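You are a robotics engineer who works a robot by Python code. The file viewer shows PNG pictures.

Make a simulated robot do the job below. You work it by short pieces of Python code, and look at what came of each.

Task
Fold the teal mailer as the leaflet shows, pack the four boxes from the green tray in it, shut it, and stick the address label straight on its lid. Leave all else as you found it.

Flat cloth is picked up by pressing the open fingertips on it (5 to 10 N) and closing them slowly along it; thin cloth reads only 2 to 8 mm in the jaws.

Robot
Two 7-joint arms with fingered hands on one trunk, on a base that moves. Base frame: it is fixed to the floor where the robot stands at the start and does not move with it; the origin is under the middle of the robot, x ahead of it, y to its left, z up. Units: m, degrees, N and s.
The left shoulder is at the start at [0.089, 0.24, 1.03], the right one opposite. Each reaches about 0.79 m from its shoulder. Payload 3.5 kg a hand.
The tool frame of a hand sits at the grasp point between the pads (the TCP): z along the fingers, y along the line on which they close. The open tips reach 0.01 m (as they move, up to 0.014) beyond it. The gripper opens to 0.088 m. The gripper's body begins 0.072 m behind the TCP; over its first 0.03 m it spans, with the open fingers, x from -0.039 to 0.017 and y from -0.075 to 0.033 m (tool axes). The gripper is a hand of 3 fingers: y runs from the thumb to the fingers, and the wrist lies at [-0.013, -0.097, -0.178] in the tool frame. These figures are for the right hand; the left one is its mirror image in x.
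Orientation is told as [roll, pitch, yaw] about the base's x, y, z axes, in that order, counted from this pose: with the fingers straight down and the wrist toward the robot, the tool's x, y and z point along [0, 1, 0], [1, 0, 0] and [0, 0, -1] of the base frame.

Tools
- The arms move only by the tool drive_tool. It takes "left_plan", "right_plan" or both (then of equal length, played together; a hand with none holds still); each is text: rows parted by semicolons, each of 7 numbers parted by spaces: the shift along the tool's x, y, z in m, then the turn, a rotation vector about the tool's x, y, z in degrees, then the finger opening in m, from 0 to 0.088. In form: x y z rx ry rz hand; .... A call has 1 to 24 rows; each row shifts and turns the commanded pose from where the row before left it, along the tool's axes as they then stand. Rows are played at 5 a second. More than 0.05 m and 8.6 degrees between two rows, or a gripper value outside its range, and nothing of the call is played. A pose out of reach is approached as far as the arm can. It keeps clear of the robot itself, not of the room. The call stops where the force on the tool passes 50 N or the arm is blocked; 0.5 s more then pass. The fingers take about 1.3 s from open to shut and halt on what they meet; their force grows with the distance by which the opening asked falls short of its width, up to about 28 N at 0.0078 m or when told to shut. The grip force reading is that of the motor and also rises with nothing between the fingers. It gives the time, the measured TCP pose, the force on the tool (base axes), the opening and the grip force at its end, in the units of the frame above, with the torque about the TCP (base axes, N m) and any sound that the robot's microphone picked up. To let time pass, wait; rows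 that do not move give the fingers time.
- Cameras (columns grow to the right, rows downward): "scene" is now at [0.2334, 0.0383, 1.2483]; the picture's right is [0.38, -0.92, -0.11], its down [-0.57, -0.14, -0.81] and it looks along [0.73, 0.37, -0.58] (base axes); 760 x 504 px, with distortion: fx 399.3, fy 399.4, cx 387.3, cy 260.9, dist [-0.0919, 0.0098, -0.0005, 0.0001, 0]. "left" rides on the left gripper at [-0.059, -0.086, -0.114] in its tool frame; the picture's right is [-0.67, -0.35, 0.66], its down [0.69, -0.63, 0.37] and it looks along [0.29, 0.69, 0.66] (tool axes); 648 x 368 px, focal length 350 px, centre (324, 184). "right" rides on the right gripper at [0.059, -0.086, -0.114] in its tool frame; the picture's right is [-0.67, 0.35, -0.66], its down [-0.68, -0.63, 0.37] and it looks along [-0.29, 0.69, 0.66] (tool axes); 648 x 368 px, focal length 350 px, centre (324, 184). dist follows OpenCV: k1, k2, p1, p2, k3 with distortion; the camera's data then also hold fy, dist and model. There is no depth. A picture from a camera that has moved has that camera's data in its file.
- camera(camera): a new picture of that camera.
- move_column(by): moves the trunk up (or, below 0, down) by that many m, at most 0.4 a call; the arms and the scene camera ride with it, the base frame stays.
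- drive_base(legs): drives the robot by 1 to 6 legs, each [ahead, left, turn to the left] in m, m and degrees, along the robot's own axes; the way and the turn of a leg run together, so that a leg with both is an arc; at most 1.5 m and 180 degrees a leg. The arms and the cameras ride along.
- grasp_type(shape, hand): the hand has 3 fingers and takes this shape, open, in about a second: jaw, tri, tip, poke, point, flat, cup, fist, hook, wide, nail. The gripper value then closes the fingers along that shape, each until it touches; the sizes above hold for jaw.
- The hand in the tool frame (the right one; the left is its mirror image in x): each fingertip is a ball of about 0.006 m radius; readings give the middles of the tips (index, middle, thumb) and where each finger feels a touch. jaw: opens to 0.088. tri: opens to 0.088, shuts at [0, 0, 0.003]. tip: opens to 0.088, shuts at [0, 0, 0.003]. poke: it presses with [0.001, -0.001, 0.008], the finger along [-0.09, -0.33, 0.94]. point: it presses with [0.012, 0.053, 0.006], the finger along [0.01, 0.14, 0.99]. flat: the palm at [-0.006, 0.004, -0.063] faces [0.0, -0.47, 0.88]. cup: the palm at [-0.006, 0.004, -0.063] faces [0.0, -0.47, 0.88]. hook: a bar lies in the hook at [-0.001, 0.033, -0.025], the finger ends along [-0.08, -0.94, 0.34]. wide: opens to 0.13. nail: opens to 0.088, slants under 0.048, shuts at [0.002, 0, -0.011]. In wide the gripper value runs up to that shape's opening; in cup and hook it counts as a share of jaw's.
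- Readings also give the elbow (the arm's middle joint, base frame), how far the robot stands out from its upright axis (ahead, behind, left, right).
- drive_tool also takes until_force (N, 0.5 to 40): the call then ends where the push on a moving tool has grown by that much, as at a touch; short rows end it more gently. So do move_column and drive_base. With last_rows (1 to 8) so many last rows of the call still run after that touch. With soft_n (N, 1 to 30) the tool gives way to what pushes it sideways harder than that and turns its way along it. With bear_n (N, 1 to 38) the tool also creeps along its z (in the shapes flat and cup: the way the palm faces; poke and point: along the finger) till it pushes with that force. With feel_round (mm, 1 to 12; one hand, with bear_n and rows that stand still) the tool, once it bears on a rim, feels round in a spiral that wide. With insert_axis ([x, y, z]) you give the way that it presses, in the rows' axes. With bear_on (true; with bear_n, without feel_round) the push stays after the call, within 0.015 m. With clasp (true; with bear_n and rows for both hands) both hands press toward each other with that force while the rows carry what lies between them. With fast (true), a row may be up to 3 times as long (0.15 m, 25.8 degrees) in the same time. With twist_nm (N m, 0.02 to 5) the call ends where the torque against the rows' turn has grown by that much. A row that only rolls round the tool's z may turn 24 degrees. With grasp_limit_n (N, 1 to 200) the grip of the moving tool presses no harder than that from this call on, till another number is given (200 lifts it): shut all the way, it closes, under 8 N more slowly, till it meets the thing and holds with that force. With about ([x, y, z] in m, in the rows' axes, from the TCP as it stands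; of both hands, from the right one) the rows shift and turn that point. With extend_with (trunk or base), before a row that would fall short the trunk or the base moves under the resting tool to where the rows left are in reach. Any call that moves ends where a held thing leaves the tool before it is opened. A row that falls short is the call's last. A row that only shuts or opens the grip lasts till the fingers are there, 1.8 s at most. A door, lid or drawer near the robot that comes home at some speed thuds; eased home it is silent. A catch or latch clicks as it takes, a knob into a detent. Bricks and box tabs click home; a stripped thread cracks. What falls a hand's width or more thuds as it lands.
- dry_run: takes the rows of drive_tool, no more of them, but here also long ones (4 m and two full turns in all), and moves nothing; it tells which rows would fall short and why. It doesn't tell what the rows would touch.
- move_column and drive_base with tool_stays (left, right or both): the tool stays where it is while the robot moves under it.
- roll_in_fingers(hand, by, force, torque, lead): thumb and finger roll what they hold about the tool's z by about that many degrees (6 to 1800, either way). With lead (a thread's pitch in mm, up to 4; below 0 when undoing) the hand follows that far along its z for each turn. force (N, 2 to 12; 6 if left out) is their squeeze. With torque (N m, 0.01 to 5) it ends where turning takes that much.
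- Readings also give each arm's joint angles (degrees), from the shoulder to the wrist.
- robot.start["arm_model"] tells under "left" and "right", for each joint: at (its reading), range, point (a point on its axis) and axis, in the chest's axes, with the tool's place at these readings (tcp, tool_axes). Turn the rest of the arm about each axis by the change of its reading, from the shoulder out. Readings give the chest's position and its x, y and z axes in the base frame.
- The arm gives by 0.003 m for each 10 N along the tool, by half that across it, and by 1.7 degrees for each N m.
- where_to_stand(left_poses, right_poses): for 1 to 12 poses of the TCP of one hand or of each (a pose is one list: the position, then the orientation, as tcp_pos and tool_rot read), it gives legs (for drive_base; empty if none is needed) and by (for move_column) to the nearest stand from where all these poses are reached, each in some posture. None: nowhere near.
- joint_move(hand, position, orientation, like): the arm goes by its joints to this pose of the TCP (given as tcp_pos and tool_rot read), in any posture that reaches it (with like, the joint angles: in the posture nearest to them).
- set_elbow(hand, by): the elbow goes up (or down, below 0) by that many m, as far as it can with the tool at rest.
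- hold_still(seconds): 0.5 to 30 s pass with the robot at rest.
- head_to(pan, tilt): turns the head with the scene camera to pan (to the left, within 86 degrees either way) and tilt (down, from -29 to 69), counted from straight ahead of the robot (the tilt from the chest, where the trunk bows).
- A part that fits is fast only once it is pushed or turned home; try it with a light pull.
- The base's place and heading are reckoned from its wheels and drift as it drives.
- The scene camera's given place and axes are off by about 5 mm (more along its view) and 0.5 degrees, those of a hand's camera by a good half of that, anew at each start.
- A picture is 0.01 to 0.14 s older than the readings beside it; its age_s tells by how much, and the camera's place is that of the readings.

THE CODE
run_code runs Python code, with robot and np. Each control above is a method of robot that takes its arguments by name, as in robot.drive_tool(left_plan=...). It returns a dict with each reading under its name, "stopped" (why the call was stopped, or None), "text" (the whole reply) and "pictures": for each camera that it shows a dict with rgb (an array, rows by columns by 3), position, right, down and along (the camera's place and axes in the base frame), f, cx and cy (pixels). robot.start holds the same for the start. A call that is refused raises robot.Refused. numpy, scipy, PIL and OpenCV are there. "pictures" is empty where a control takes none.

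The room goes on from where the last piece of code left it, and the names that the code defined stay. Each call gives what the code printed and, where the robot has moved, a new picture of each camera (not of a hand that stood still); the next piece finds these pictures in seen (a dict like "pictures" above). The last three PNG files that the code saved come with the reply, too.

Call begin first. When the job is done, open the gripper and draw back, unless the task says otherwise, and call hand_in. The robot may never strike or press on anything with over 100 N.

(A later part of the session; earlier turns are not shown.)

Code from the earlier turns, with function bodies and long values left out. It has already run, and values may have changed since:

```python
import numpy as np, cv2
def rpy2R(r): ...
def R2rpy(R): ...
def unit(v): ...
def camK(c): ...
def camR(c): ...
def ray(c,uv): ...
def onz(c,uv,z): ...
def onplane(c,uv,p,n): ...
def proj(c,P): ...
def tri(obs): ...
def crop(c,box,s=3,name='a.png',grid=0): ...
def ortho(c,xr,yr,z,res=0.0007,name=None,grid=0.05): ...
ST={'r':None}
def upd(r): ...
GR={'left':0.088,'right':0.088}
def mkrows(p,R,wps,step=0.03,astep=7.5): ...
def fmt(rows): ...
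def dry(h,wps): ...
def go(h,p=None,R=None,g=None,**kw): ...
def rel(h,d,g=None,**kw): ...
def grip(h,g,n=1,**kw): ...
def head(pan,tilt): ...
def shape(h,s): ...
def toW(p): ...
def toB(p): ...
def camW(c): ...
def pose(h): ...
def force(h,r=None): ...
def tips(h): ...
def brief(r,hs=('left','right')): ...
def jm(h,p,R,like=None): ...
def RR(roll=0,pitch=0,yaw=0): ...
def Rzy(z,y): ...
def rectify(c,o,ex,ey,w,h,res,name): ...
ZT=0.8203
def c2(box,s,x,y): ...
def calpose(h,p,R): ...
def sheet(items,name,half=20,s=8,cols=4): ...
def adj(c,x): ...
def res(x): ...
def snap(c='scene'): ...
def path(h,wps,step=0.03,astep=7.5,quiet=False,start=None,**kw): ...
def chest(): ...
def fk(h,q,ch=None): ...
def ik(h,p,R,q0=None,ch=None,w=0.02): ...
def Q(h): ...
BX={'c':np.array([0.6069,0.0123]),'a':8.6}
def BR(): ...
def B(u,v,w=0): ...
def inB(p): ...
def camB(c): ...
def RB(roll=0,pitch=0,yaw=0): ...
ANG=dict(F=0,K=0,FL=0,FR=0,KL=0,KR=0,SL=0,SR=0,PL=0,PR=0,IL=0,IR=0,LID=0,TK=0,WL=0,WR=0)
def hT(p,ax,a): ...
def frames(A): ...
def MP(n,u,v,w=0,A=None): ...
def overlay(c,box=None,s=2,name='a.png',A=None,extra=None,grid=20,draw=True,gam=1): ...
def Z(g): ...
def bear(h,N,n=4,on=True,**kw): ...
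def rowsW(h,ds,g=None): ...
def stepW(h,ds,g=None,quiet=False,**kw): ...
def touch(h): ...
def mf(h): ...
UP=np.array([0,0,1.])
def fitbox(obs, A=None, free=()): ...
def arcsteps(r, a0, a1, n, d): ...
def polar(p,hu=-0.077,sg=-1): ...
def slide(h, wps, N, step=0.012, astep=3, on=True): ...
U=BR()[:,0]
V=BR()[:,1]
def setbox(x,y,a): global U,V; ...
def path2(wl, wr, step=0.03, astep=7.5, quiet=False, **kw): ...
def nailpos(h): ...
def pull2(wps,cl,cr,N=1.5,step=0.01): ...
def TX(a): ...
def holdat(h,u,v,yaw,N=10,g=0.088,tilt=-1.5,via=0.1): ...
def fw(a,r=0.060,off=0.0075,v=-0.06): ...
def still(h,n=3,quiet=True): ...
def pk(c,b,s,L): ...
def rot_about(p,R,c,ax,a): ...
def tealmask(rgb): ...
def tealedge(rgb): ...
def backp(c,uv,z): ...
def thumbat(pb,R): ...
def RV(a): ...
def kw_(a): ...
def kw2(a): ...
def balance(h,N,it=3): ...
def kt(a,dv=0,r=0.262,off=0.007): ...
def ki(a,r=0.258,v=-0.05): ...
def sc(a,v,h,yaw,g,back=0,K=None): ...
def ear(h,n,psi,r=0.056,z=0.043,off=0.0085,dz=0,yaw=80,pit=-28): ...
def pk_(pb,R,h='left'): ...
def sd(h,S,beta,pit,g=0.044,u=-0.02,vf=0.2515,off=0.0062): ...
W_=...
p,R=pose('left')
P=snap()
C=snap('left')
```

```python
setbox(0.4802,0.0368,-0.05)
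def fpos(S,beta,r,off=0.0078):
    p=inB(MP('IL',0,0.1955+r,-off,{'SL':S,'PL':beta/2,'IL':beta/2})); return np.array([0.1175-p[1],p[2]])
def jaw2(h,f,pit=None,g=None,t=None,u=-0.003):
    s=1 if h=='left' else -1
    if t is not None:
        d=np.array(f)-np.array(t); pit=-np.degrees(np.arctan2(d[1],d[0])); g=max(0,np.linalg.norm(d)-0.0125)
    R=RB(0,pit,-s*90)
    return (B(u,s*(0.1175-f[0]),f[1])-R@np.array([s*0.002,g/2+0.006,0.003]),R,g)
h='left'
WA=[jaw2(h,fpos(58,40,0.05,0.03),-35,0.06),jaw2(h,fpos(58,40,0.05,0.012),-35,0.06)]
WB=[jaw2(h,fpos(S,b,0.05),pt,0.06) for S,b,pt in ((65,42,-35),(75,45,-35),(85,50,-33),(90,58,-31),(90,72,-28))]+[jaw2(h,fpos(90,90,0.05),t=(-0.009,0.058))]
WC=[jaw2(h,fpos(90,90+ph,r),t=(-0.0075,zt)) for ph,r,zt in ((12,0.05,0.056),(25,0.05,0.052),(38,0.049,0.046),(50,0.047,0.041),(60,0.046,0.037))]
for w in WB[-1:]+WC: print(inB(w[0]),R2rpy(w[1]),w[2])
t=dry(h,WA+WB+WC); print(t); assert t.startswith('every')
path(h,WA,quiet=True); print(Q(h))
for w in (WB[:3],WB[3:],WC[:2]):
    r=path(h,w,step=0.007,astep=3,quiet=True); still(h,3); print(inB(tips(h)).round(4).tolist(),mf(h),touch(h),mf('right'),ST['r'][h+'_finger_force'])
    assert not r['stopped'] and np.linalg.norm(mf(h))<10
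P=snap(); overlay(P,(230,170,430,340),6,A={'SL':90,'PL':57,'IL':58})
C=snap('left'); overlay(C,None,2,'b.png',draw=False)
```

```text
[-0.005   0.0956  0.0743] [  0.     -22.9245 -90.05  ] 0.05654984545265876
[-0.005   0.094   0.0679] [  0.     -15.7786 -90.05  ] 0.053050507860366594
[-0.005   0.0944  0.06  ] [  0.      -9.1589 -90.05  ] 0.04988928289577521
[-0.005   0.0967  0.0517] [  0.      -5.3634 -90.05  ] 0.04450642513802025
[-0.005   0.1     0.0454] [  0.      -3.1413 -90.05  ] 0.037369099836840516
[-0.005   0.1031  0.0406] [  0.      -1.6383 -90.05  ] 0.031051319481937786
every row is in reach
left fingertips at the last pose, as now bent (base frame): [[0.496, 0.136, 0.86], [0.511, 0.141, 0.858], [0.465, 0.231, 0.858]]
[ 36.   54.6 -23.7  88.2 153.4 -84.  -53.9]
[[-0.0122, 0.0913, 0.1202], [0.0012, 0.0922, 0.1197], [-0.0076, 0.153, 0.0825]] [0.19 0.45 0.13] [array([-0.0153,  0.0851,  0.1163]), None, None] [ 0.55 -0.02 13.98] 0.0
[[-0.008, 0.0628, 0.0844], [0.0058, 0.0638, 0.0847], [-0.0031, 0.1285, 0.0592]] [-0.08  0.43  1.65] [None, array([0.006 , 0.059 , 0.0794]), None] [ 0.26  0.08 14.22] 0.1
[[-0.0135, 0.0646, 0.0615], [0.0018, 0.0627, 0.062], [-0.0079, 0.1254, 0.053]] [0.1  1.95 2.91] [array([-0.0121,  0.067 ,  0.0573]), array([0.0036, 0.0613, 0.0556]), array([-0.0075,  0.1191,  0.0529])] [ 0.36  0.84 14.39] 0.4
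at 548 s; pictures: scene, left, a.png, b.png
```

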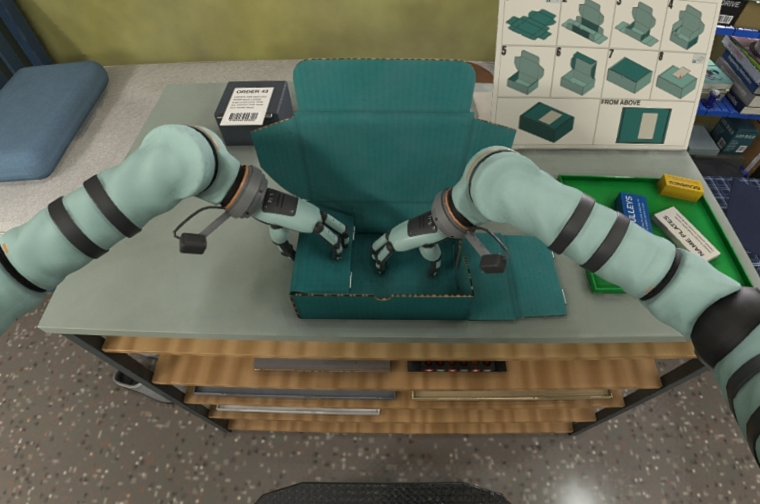

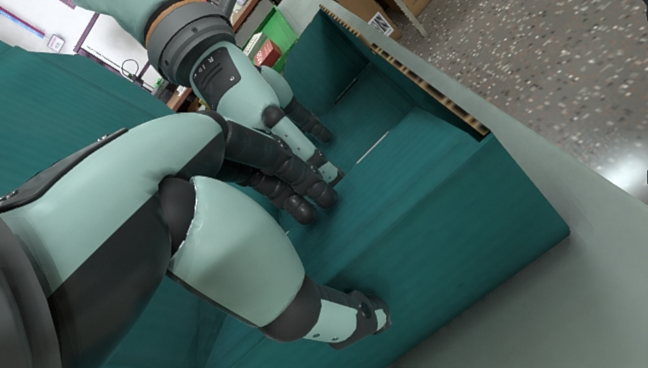

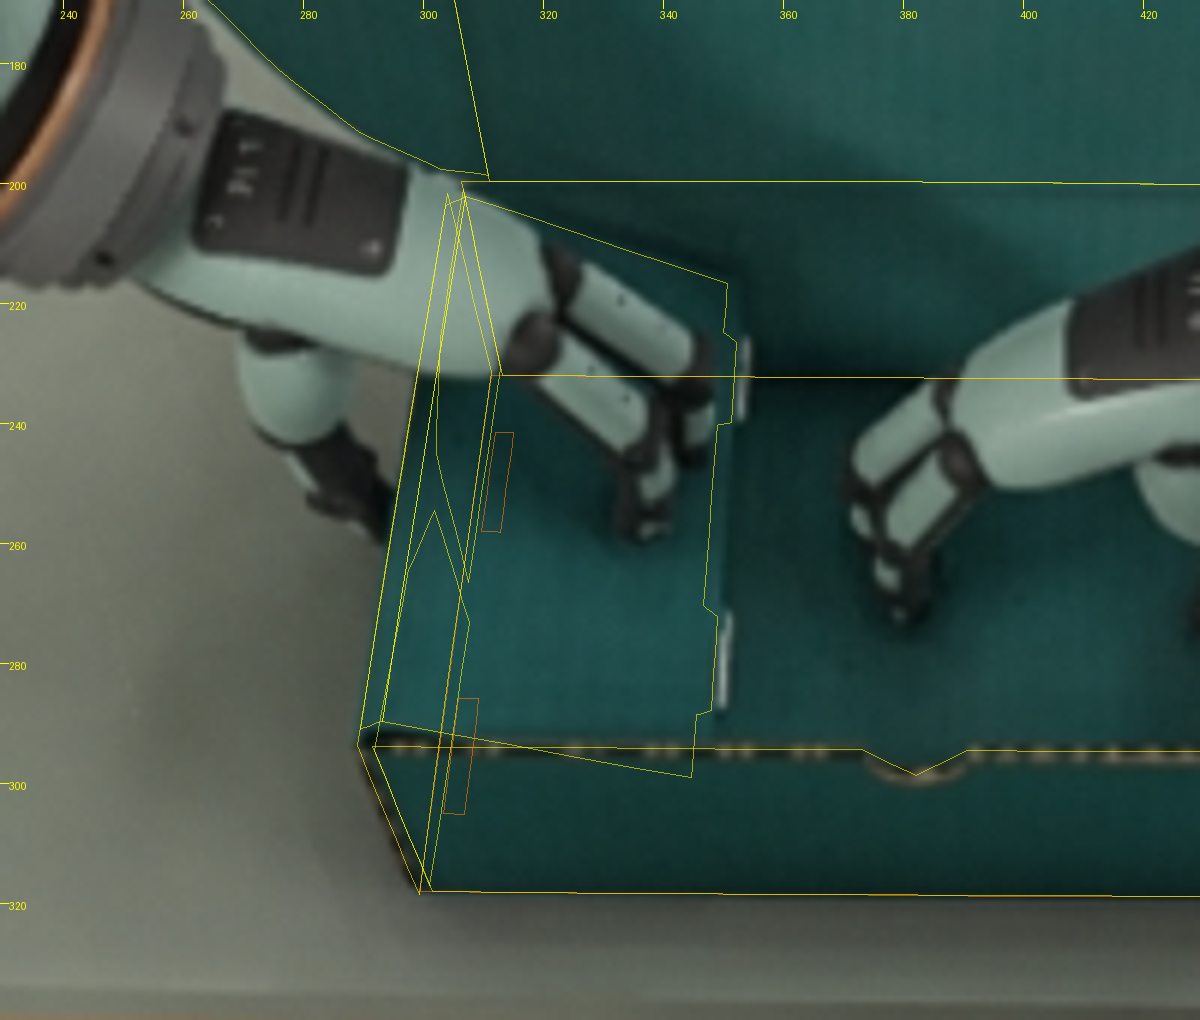

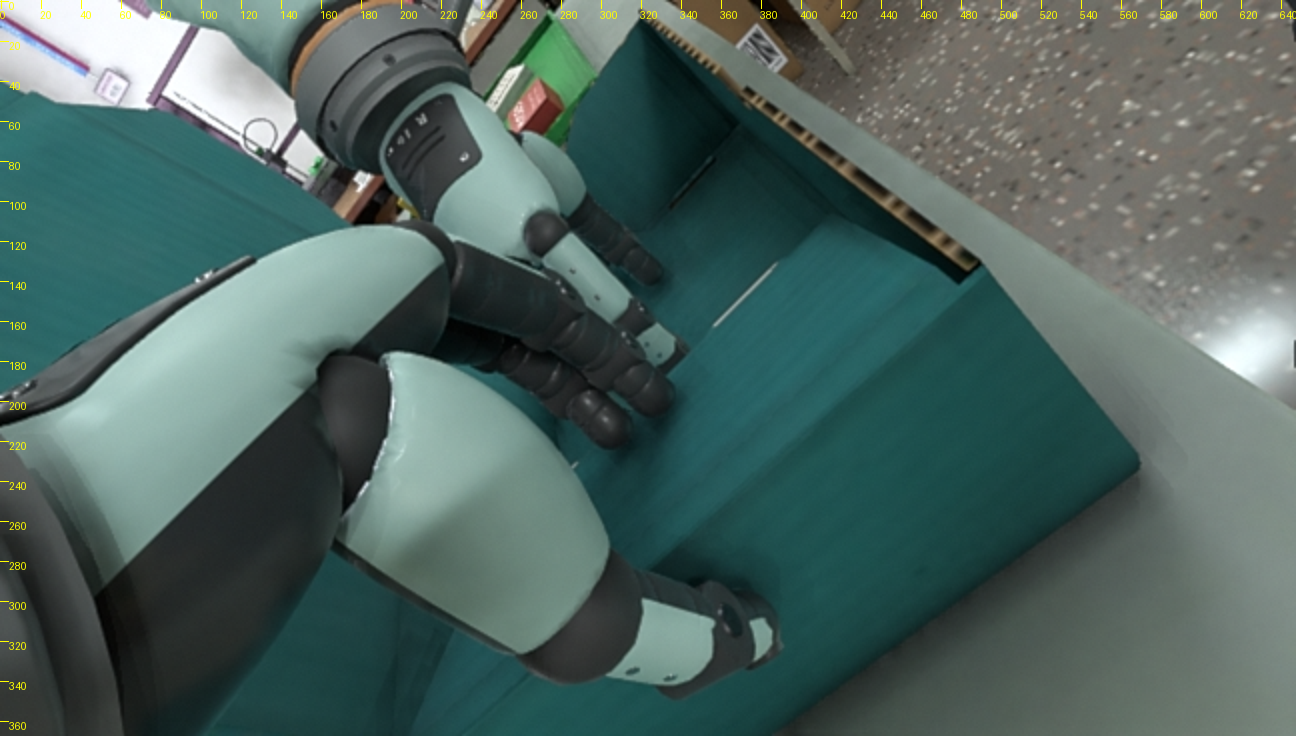

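```python
def fpos(S,beta,r,off=0.0078):
    P_=min(90,beta*0.8); p=inB(MP('IL',0,0.1955+r,-off,{'SL':S,'PL':P_,'IL':beta-P_})); return np.array([0.1175-p[1],p[2]])
WC=[jaw2(h,fpos(90,90+ph,r),t=(-0.0072,zt)) for ph,r,zt in ((38,0.048,0.046),(50,0.046,0.041),(60,0.045,0.037),(70,0.044,0.034),(78,0.044,0.032))]
for w in (WC[:2],WC[2:3],WC[3:4],WC[4:]):
    r=path(h,w,step=0.005,astep=3,quiet=True); still(h,3,quiet=False); print(inB(tips(h)).round(4).tolist(),touch(h))
    assert not r['stopped'] and np.linalg.norm(mf(h))<10
P=snap(); overlay(P,(230,170,430,340),6,A={'SL':90,'PL':90,'IL':78},gam=0.7)
C=snap('right'); overlay(C,None,2,'b.png',draw=False,gam=0.7)
```

```text
t=550.0 stop=None
 L p=[0.4759 0.1362 0.864 ] rot=[  0.   -1.6 -89.9] F=[-0.7  0.3  3.5] T=[-0.03  0.01  0.  ] gap=0.0367 gf=0.9
  left_mean force: [-1.05, 0.38, 2.82]
  left_touch: [[-0.005, 0.0201, 0.0058], None, [0.0013, -0.0199, 0.0032]]
  right_mean force: [0.2, 0.41, 13.97]
  right_still pressing with: 14
  right_touch: [None, [-0.0069, 0.0368, 0.0099], [0.0027, -0.0414, 0.0082]]
  left joints allow a turn about the tool's z of: [220.0, -120.0]
[[-0.0091, 0.0754, 0.0415], [0.0047, 0.074, 0.041], [-0.0036, 0.124, 0.04]] [array([-0.0093,  0.0792,  0.0385]), None, array([-0.0031,  0.1192,  0.0399])]
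t=552.0 stop=None
 L p=[0.476  0.14   0.8616] rot=[ -0.1  -0.4 -90.2] F=[0.  0.  2.2] T=[-0.02  0.01  0.  ] gap=0.0303 gf=0.5
  left_mean force: [-0.19, 0.36, 1.91]
  left_touch: [[-0.0041, 0.0163, 0.0057], [0.0092, 0.0168, 0.0059], [0.001, -0.016, 0.0032]]
  right_mean force: [0.13, 1.0, 14.33]
  right_still pressing with: 14
  right_touch: [None, [-0.0071, 0.0381, 0.0094], [0.0027, -0.0417, 0.0093]]
  left joints allow a turn about the tool's z of: [220.0, -120.0]
[[-0.0082, 0.0816, 0.0382], [0.0042, 0.0812, 0.0386], [-0.0032, 0.1259, 0.0386]] [array([-0.0085,  0.0868,  0.0357]), array([0.0048, 0.0863, 0.0355]), array([-0.0033,  0.1191,  0.038 ])]
t=554.0 stop=None
 L p=[0.4751 0.1435 0.8574] rot=[  0.    0.2 -90.2] F=[ 1.  -0.3  1.9] T=[-0.03 -0.02 -0.07] gap=0.0245 gf=1.8
  left_mean force: [0.82, 1.97, 2.98]
  left_touch: [[-0.0056, 0.0125, 0.0046], [0.0102, 0.0125, 0.0053], [0.001, -0.0133, 0.0022]]
  right_mean force: [-0.48, 0.54, 14.26]
  right_still pressing with: 14
  right_touch: [None, [-0.0073, 0.037, 0.0099], [0.0031, -0.042, 0.0089]]
  left joints allow a turn about the tool's z of: [220.0, -120.0]
[[-0.0108, 0.0888, 0.0334], [0.0053, 0.0889, 0.0343], [-0.0038, 0.1251, 0.0351]] [array([-0.0108,  0.0943,  0.0325]), array([0.005 , 0.0942, 0.0318]), array([-0.0042,  0.12  ,  0.0349])]
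t=555.5 stop=None
 L p=[0.475  0.1449 0.8554] rot=[ -0.    1.3 -89.7] F=[-0.8 -1.6  5.1] T=[-0.07  0.03  0.02] gap=0.023 gf=9.7
  left_mean force: [-0.66, -1.6, 4.52]
  left_touch: [[-0.0053, 0.0124, 0.0045], [0.0095, 0.0134, 0.0041], [0.0002, -0.011, 0.0018]]
  right_mean force: [-0.44, 0.64, 14.35]
  right_still pressing with: 14
  right_touch: [None, [-0.0074, 0.0386, 0.0105], [0.0035, -0.0422, 0.0092]]
  left joints allow a turn about the tool's z of: [220.0, -120.0]
[[-0.0099, 0.0918, 0.0315], [0.005, 0.0912, 0.033], [-0.0056, 0.125, 0.0336]] [array([-0.0106,  0.0957,  0.0303]), array([0.0043, 0.0948, 0.0307]), array([-0.0052,  0.1191,  0.0336])]
at 556 s; pictures: scene, left, a.png, b.png
```

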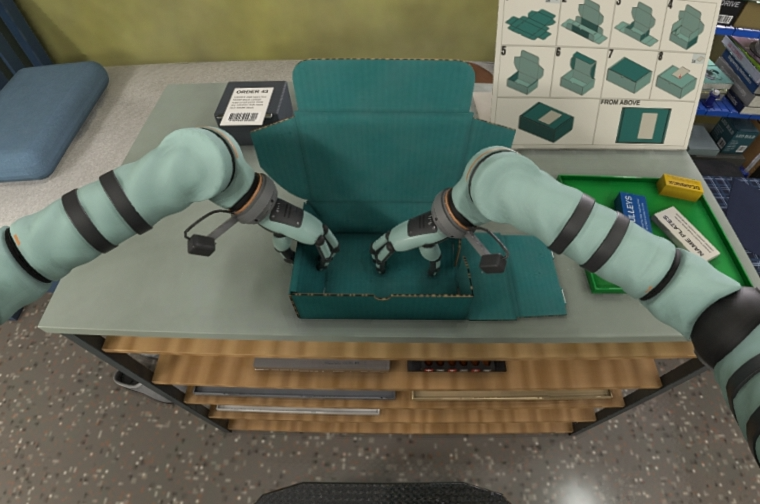

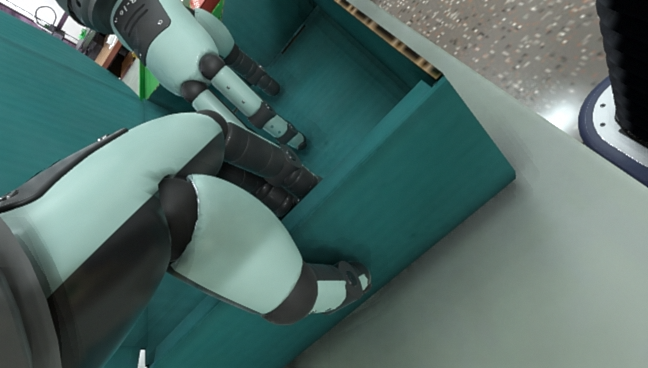

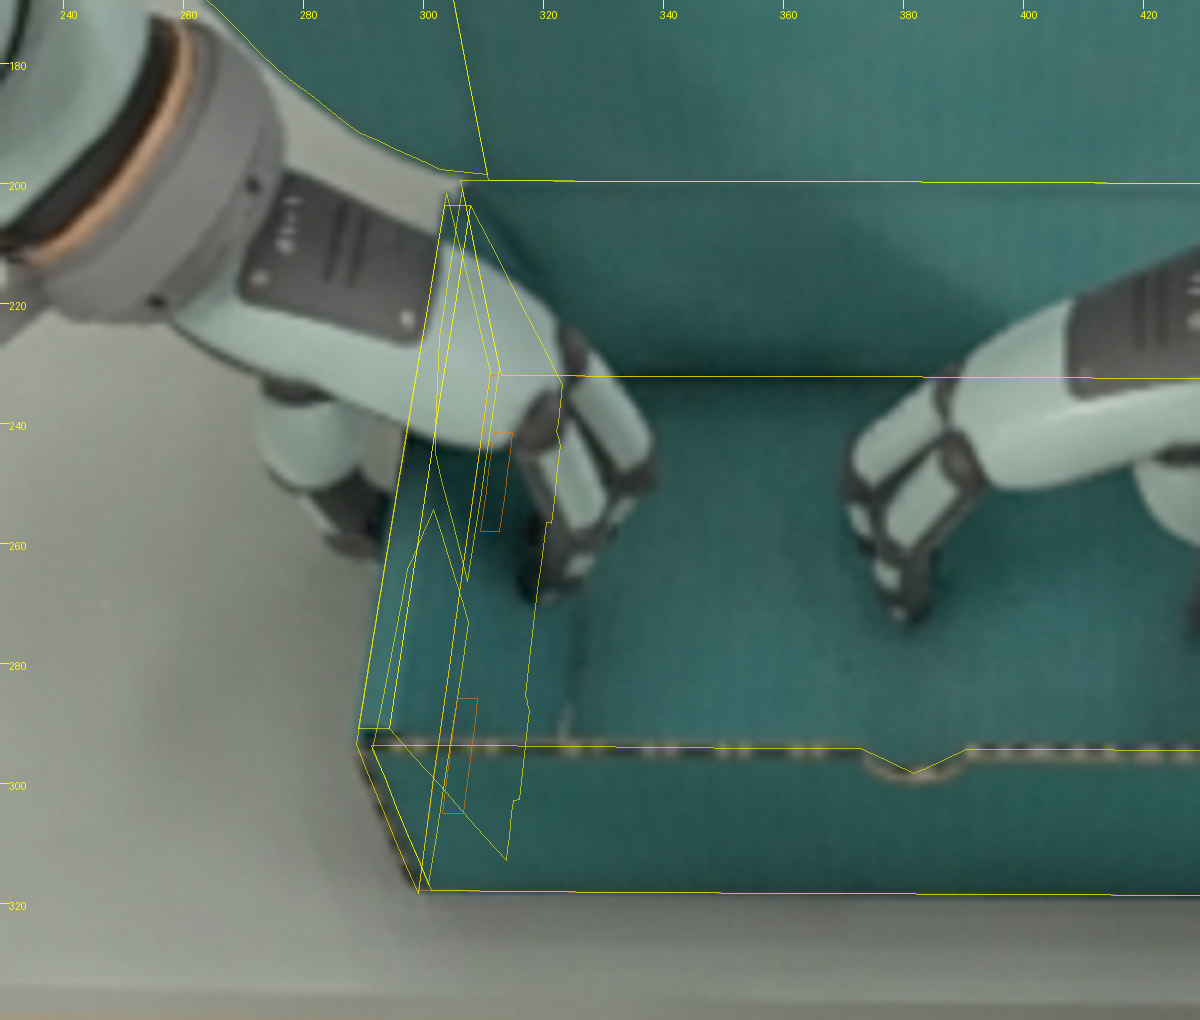

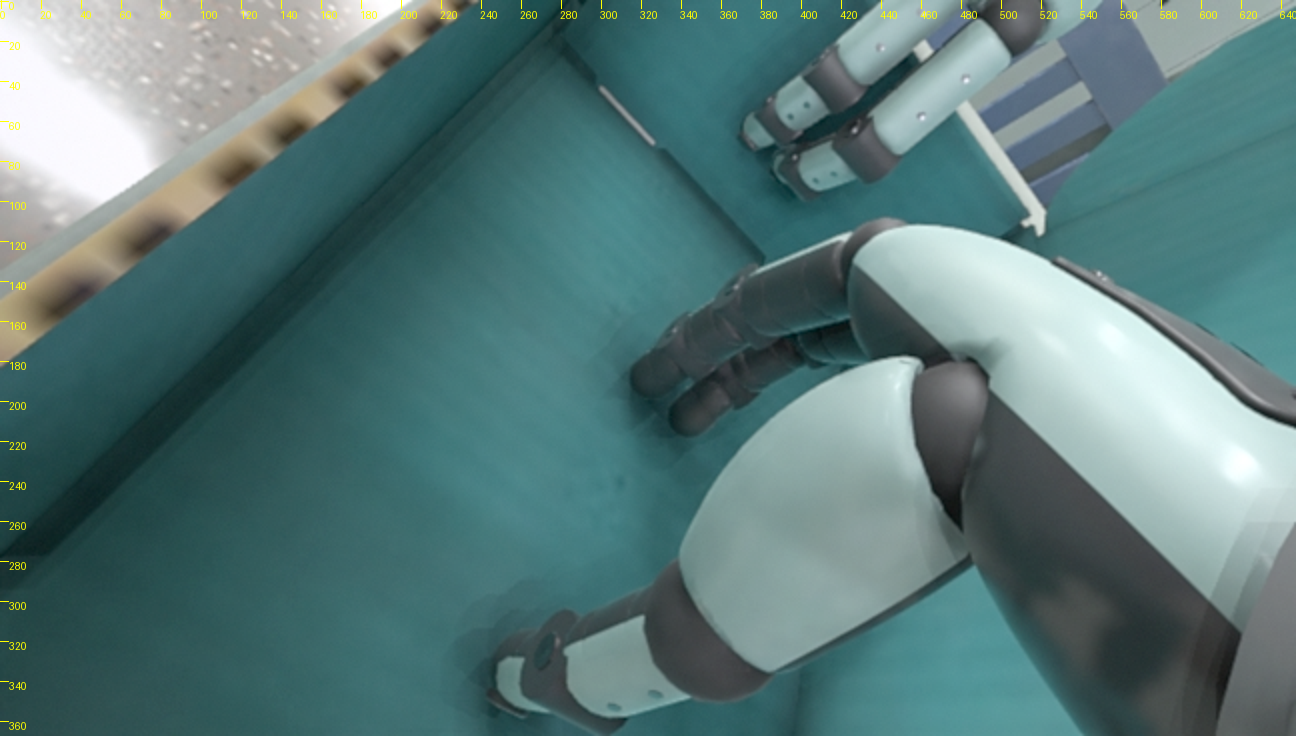

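```python
print(GR,BX)
r=stepW('left',[UP*0.0015+V*0.0005]+[0*U]*3,g=0.018,grasp_limit_n=18); print(inB(tips('left')).round(4).tolist(),touch('left'))
r=stepW('left',[UP*0.001+V*0.001]+[0*U]*4,g=0.014); print(inB(tips('left')).round(4).tolist(),touch('left'))
C=snap('right'); overlay(C,(240,0,540,170),4,'b.png',draw=False,gam=0.7)
P=snap(); overlay(P,(260,190,380,330),8,A={'SL':90,'PL':90,'IL':78},gam=0.6,draw=False)
```

```text
{'left': np.float64(0.017991451210496646), 'right': 0.062} {'c': array([0.4802, 0.0368]), 'a': -0.05}
t=556.8 stop=None
 L p=[0.4761 0.1454 0.856 ] rot=[ -0.    1.3 -89.7] F=[-1.8 -0.6  2.4] T=[-0.05  0.04 -0.02] gap=0.0198 gf=9.7
  left_mean force: [-1.53, -1.43, 1.77]
  left_touch: [[-0.0051, 0.0115, 0.0043], [0.0092, 0.012, 0.0036], [-0.0001, -0.0114, 0.0019]]
  right_mean force: [0.13, -0.04, 13.53]
  right_still pressing with: 14
  right_touch: [None, [-0.0075, 0.0374, 0.0099], [0.003, -0.0419, 0.0086]]
  left joints allow a turn about the tool's z of: [220.0, -120.0]
[[-0.009, 0.0939, 0.0317], [0.0051, 0.0924, 0.0329], [-0.0048, 0.1242, 0.0341]] [array([-0.0092,  0.0971,  0.0311]), array([0.0051, 0.0967, 0.0318]), array([-0.0043,  0.12  ,  0.0341])]
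t=558.0 stop=None
 L p=[0.4761 0.1457 0.8564] rot=[ -0.    1.3 -89.7] F=[ 1.7 -4.1 -0.8] T=[-0.07 -0.01  0.03] gap=0.0183 gf=17.1
  left_mean force: [1.75, -2.37, -0.07]
  left_touch: [[-0.0058, 0.012, 0.0043], [0.0093, 0.0127, 0.0051], [-0.0002, -0.0109, 0.0013]]
  right_mean force: [-0.96, 1.55, 14.34]
  right_still pressing with: 14
  right_touch: [None, [-0.0068, 0.0379, 0.0106], [0.0031, -0.042, 0.0097]]
  left joints allow a turn about the tool's z of: [220.0, -120.0]
[[-0.0091, 0.0943, 0.0321], [0.0051, 0.0927, 0.0333], [-0.0037, 0.1236, 0.0345]] [array([-0.01  ,  0.097 ,  0.0315]), array([0.0051, 0.0964, 0.0307]), array([-0.0045,  0.1198,  0.035 ])]
at 558 s; pictures: scene, left, b.png, a.png
```

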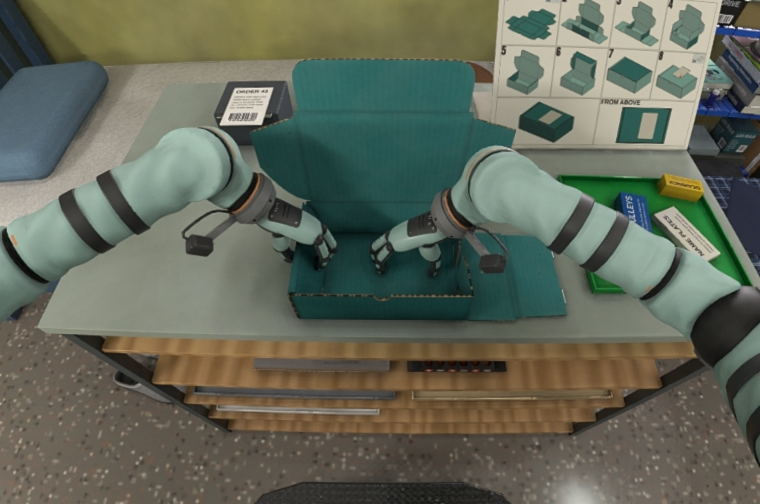

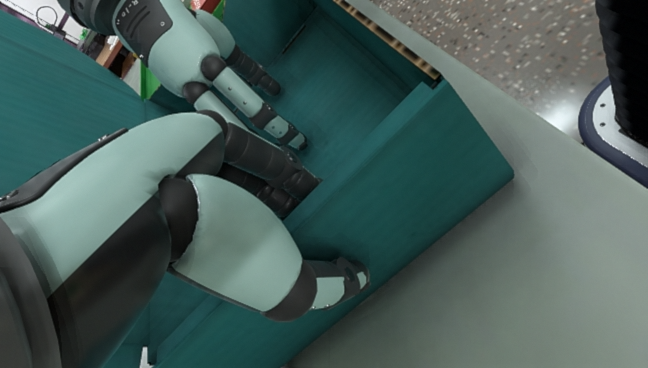

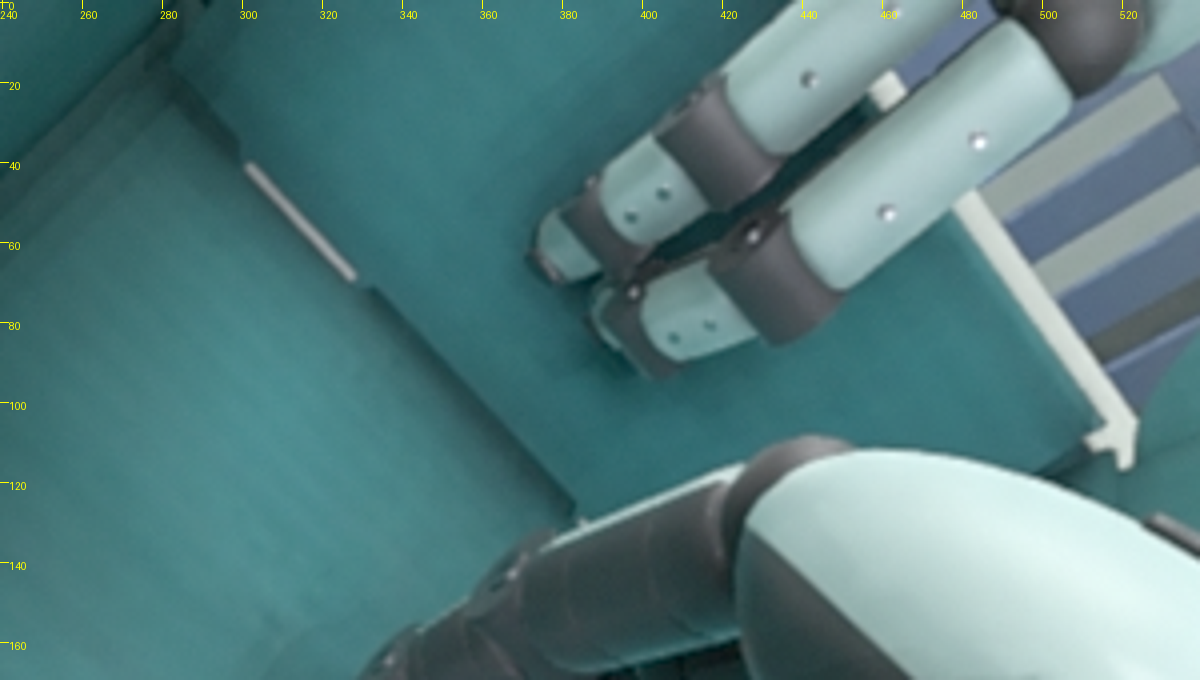

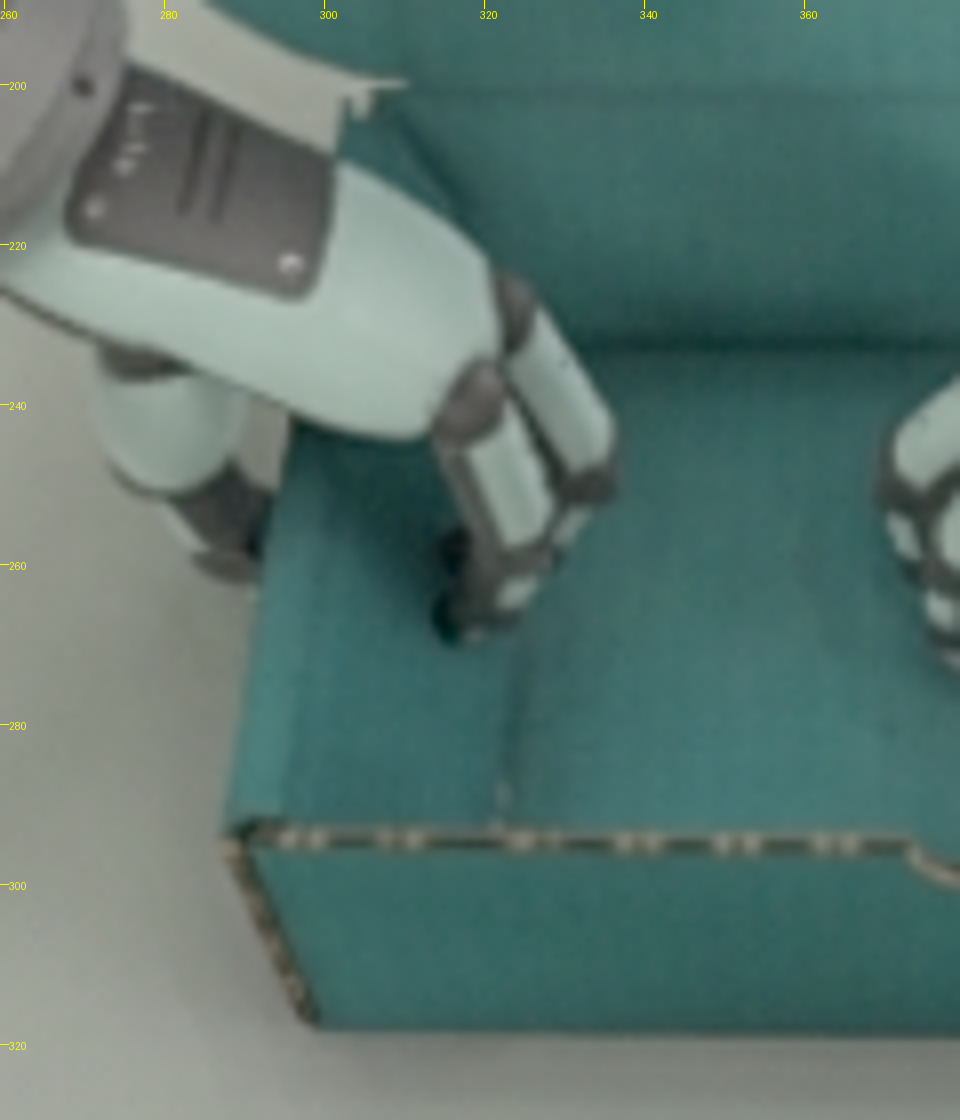

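```python
for uv in ((301.5,40.3),(328.5,69.5)): print(inB(onz(C,uv,ZT+0.0035)))
r=stepW('left',[-V*0.003]+[0*U]*2,g=0.027,quiet=True)
r=stepW('left',[-UP*0.002-V*0.0002]*6,g=0.028,until_force=7); print(inB(tips('left')).round(4).tolist(),touch('left'))
still('left',3,quiet=False)
```

```text
[-0.0512  0.0891  0.0035]
[-0.0268  0.0887  0.0035]
t=561.4 stop=None
 L p=[0.4759 0.1444 0.8434] rot=[  0.    1.5 -89.7] F=[-0.2 -0.9  1.4] T=[-0.02 -0.06  0.01] gap=0.0251 gf=0.1
  left_touch: [None, [0.0088, 0.0144, 0.0048], None]
  right_still pressing with: 14
  right_touch: [None, [-0.0069, 0.0374, 0.0096], [0.0034, -0.0415, 0.0089]]
  left joints allow a turn about the tool's z of: [220.0, -120.0]
[[-0.0095, 0.0882, 0.0178], [0.0047, 0.0883, 0.0186], [-0.0045, 0.1288, 0.0214]] [None, array([0.0045, 0.0934, 0.0179]), None]
t=562.1 stop=None
 L p=[0.4759 0.1443 0.8432] rot=[  0.    1.5 -89.7] F=[ 0.1 -1.3  0.6] T=[-0.01 -0.01 -0.01] gap=0.0278 gf=0.0
  left_mean force: [0.18, -0.99, 0.85]
  left_touch: [[-0.0049, 0.0163, 0.0046], [0.0098, 0.0167, 0.0052], None]
  right_mean force: [-0.56, 0.64, 14.34]
  right_still pressing with: 14
  right_touch: [None, [-0.0065, 0.0371, 0.0097], [0.0025, -0.0416, 0.0084]]
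  left joints allow a turn about the tool's z of: [220.0, -120.0]
at 562 s; pictures: scene, left
```

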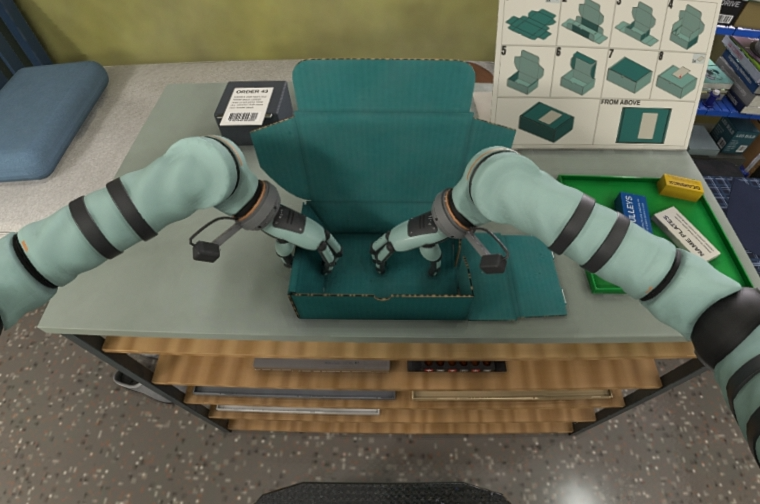

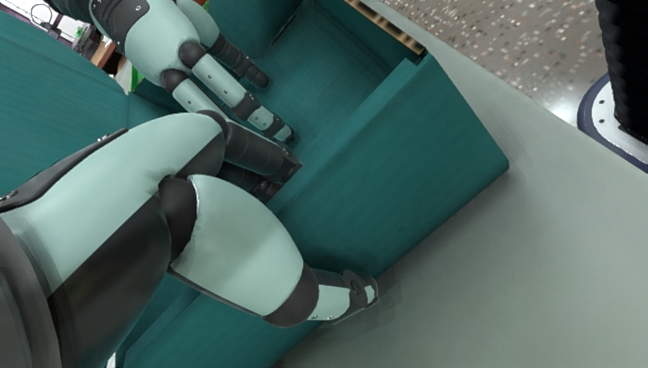

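```python
def squeeze(h,gs,lim=30):
    s=1 if h=='left' else -1
    for g in gs:
        gap=ST['r'][h+'_finger_gap']; vt=s*inB(pose(h)[0])[1]
        want=0.1245-0.0065-(max(g,gap-0.004)+0.001)/2
        r=stepW(h,[V*s*float(np.clip(want-vt,-0.002,0.002))]+[0*U]*4,g=g,grasp_limit_n=lim,quiet=True)
        snd={k:v for k,v in r.items() if 'sound' in k or 'heard' in k or 'micro' in k}
        print('g',g,'gap',r[h+'_finger_gap'],'gf',r[h+'_finger_force'],'F',mf(h),'tips v',(s*inB(tips(h))[:,1]).round(4),'z',inB(tips(h))[:,2].round(3),snd,r['stopped'])
        if r['stopped'] or np.linalg.norm(mf(h))>12: break
    return r
r=squeeze('left',[0.023,0.019,0.015,0.011,0.007])
print([l for l in r['text'].split('\n') if not l.startswith(('left_','right_'))])
C=snap('right'); overlay(C,(240,0,540,170),4,'b.png',draw=False,gam=0.7)
```

```text
g 0.023 gap 0.0236 gf 3.9 F [-0.09  3.   -0.1 ] tips v [0.0885 0.0887 0.1247] z [0.02  0.021 0.023] {} None
g 0.019 gap 0.0211 gf 8.4 F [0.49 3.39 0.57] tips v [0.0914 0.0913 0.1243] z [0.02 0.02 0.02] {} None
g 0.015 gap 0.018 gf 11.4 F [1.05 3.43 0.21] tips v [0.0956 0.095  0.124 ] z [0.02  0.02  0.022] {} None
g 0.011 gap 0.0129 gf 4.3 F [0.14 5.94 0.18] tips v [0.0985 0.0981 0.1189] z [0.022 0.021 0.023] {'heard': 'click, click'} None
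g 0.007 gap 0.0105 gf 13.8 F [-0.51  2.99 -0.11] tips v [0.1006 0.0994 0.1188] z [0.021 0.021 0.023] {} None
['time: 569.6', "left joints allow a turn about the tool's z of: [220.0, -120.0]", 'trunk travel left (down, up): [-0.226, 0.229]', 'robot x, y, heading: [0.0831, -0.0868, 21.7]', 'stands out: [0.54, 0.251, 0.486, 0.432]', 'chest position: [0.0965, -0.0767, 1.1472]', 'chest axes: [[0.9213, 0.3623, -0.1409], [-0.366, 0.9306, -0.0004], [0.131, 0.0519, 0.99]]', 'head pan, tilt: [0.1, 47.9]']
at 570 s; pictures: scene, left, b.png
```

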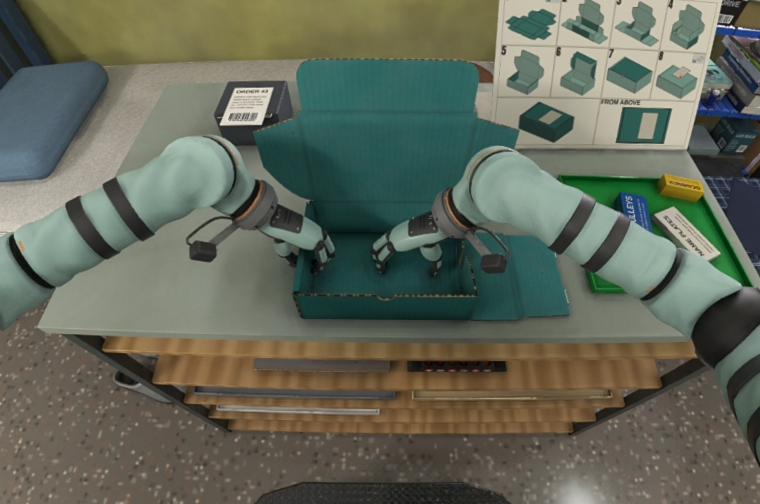

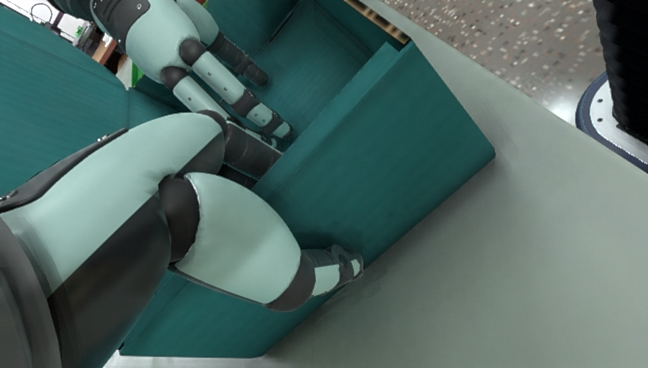

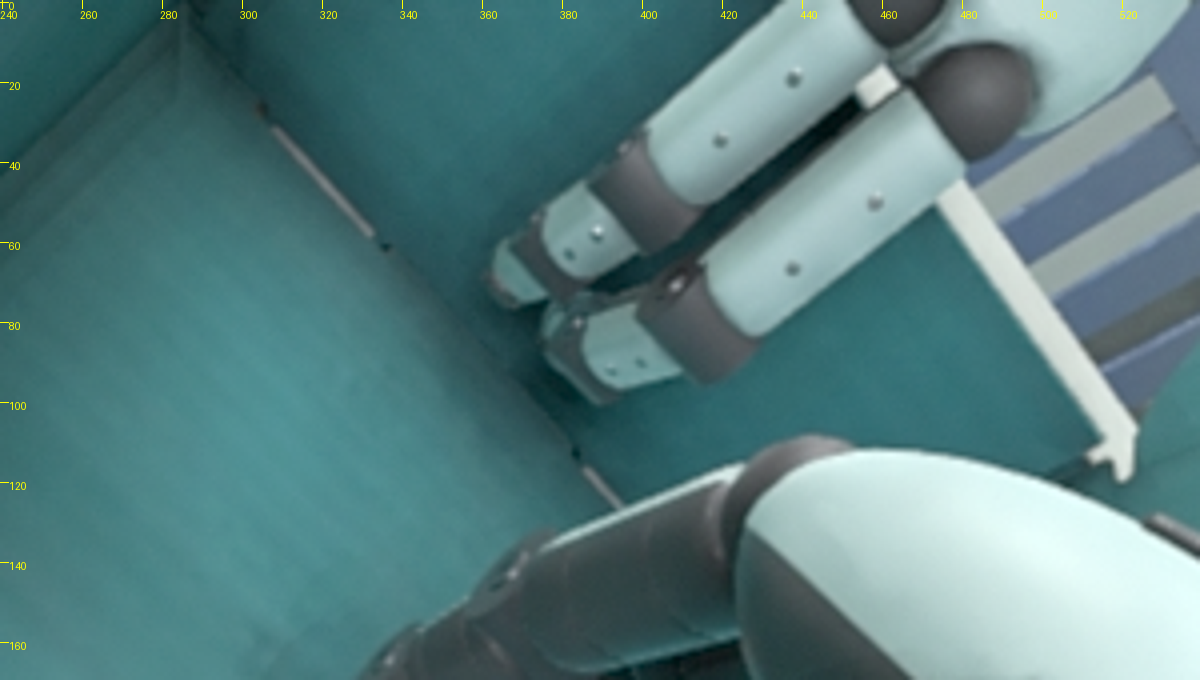

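```python
stepW('left',[V*0.0015]+[0*U]*3,g=0.03,quiet=True)
rel('left',[0,0,0.085],quiet=True)
path('left',[(B(-0.04,0.2,0.16),RB(0,0,-50),0.03)],quiet=True)
p,R=pose('right')
path('right',[(p+[0,0,0.03],R,0.062),(p+[0,0,0.11],R,0.062),(B(-0.03,-0.30,0.14),RB(0,-18,85),0.062)],quiet=True)
shape('right','nail'); grip('right',0.044)
ANG.update(SL=90,PL=90,IL=90); setbox(0.4802,0.0315,0)
P=snap(); overlay(P,(240,40,620,360),4,gam=0.8)
```

```text
t=580.2 stop=None
 R p=[ 0.4454 -0.263   0.9565] rot=[  0.2 -17.5  84.8] F=[0.2 0.6 1. ] T=[ 0.05 -0.01 -0.01] gap=0.0437 gf=0.0
  left_mean force: [-0.17, 0.12, 0.12]
  right_mean force: [0.02, 0.04, -0.11]
  right joints allow a turn about the tool's z of: [60.0, -30.0]
at 580 s; pictures: scene, right, left, a.png
```

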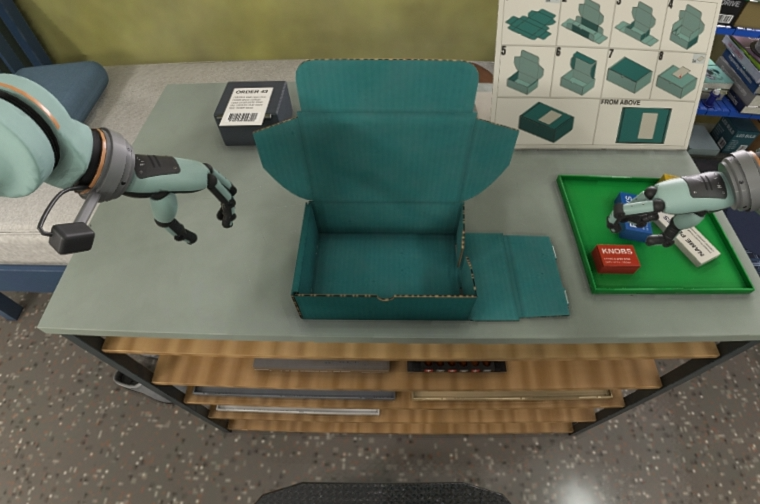

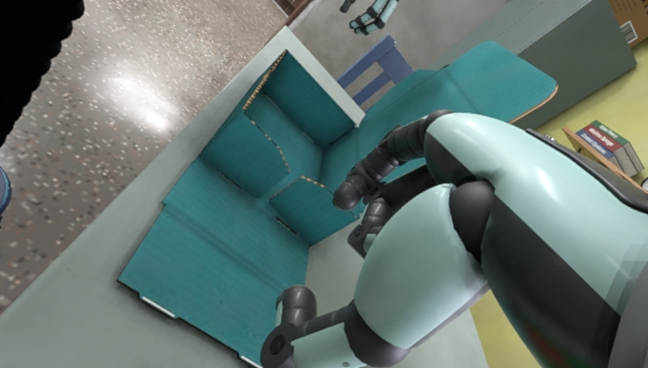

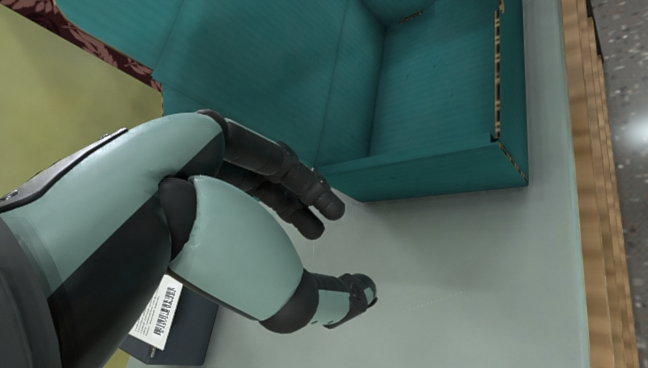

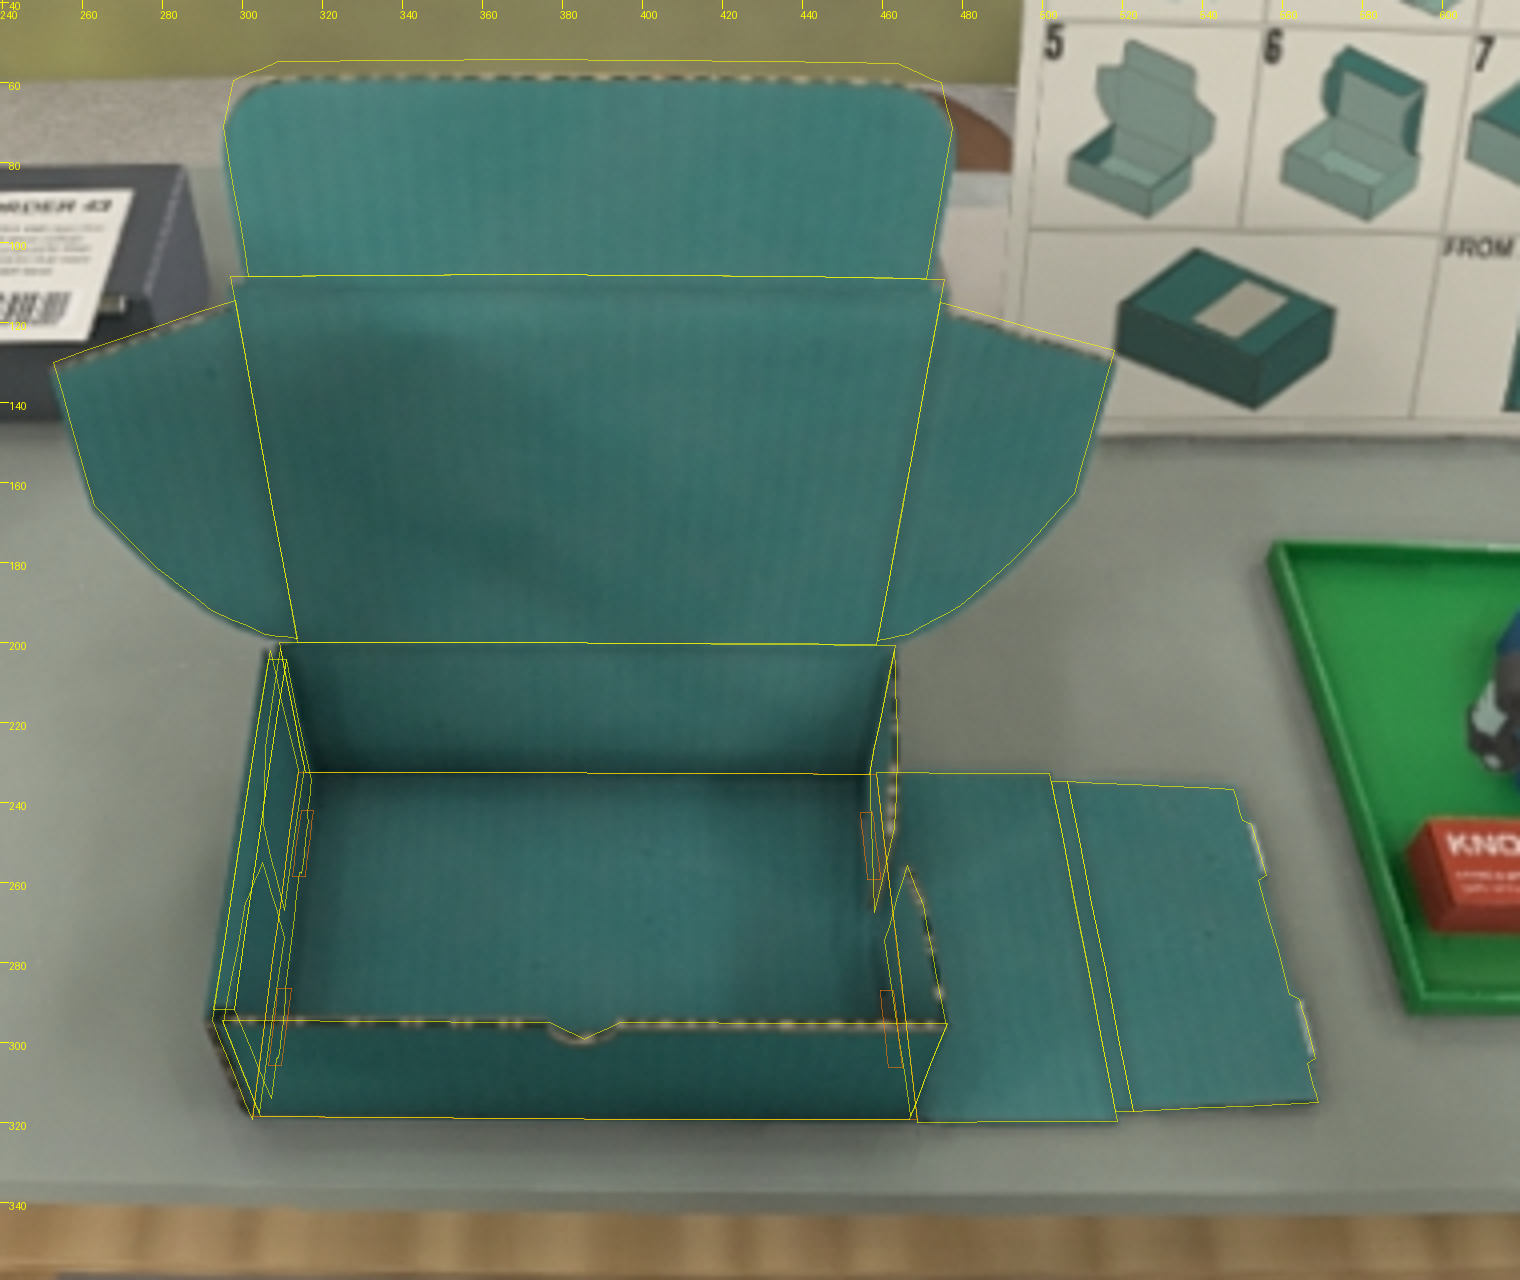

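```python
ANG.update(K=86.5,LID=1)
Rl=RB(0,0,-90)
path('left',[(B(0.005,0.1142,0.12),Rl,0.035),(B(0.005,0.1142,0.052),Rl,0.035)],quiet=True)
grip('left',0.0,grasp_limit_n=10)
stepW('left',[np.array([0.002,0.0085,0.0001])]*6)
setbox(0.4922,0.0825,0)
grip('left',0.035); rel('left',[0,0,0.07],quiet=True)
path('left',[(B(-0.078,0.035,0.115),RB(),0.03)],quiet=True)
r=upd(robot.drive_base(legs=[[0.0,0.03,0]],tool_stays='both')); print(r['stopped'])
P=snap(); overlay(P,(240,40,620,360),4,gam=0.8)
```

```text
t=584.6 stop=None
 L p=[0.4846 0.1462 0.8712] rot=[ -0.3   0.  -90. ] F=[-0.5  1.6  0.5] T=[ 0.    0.01 -0.02] gap=0.0029 gf=10.2
  left_mean force: [0.11, -0.08, 0.06]
  left_touch: [[-0.0051, 0.0024, 0.0042], [0.0093, 0.002, 0.004], [0.0, -0.0089, 0.0026]]
  right_mean force: [0.08, 0.04, -0.26]
  left joints allow a turn about the tool's z of: [220.0, -130.0]
t=586.3 stop=None
 L p=[0.4969 0.1963 0.8731] rot=[ -0.3  -0.1 -90. ] F=[-0.2 -0.5  0.6] T=[ 0.03 -0.01 -0.01] gap=0.0028 gf=10.5
  left_touch: [[-0.0046, 0.0025, 0.0033], [0.009, 0.0036, 0.0039], [0.0002, -0.0065, 0.0028]]
  left joints allow a turn about the tool's z of: [210.0, -130.0]
t=587.7 stop=None
 L p=[0.4967 0.1964 0.873 ] rot=[ -0.3   0.  -90. ] F=[-0.1  0.7  0. ] T=[-0.02 -0.    0.  ] gap=0.0349 gf=0.0
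  left_mean force: [0.13, 0.21, -0.24]
  right_mean force: [-0.03, 0.03, -0.22]
  left joints allow a turn about the tool's z of: [210.0, -130.0]
None
at 593 s; pictures: scene, left, a.png
```

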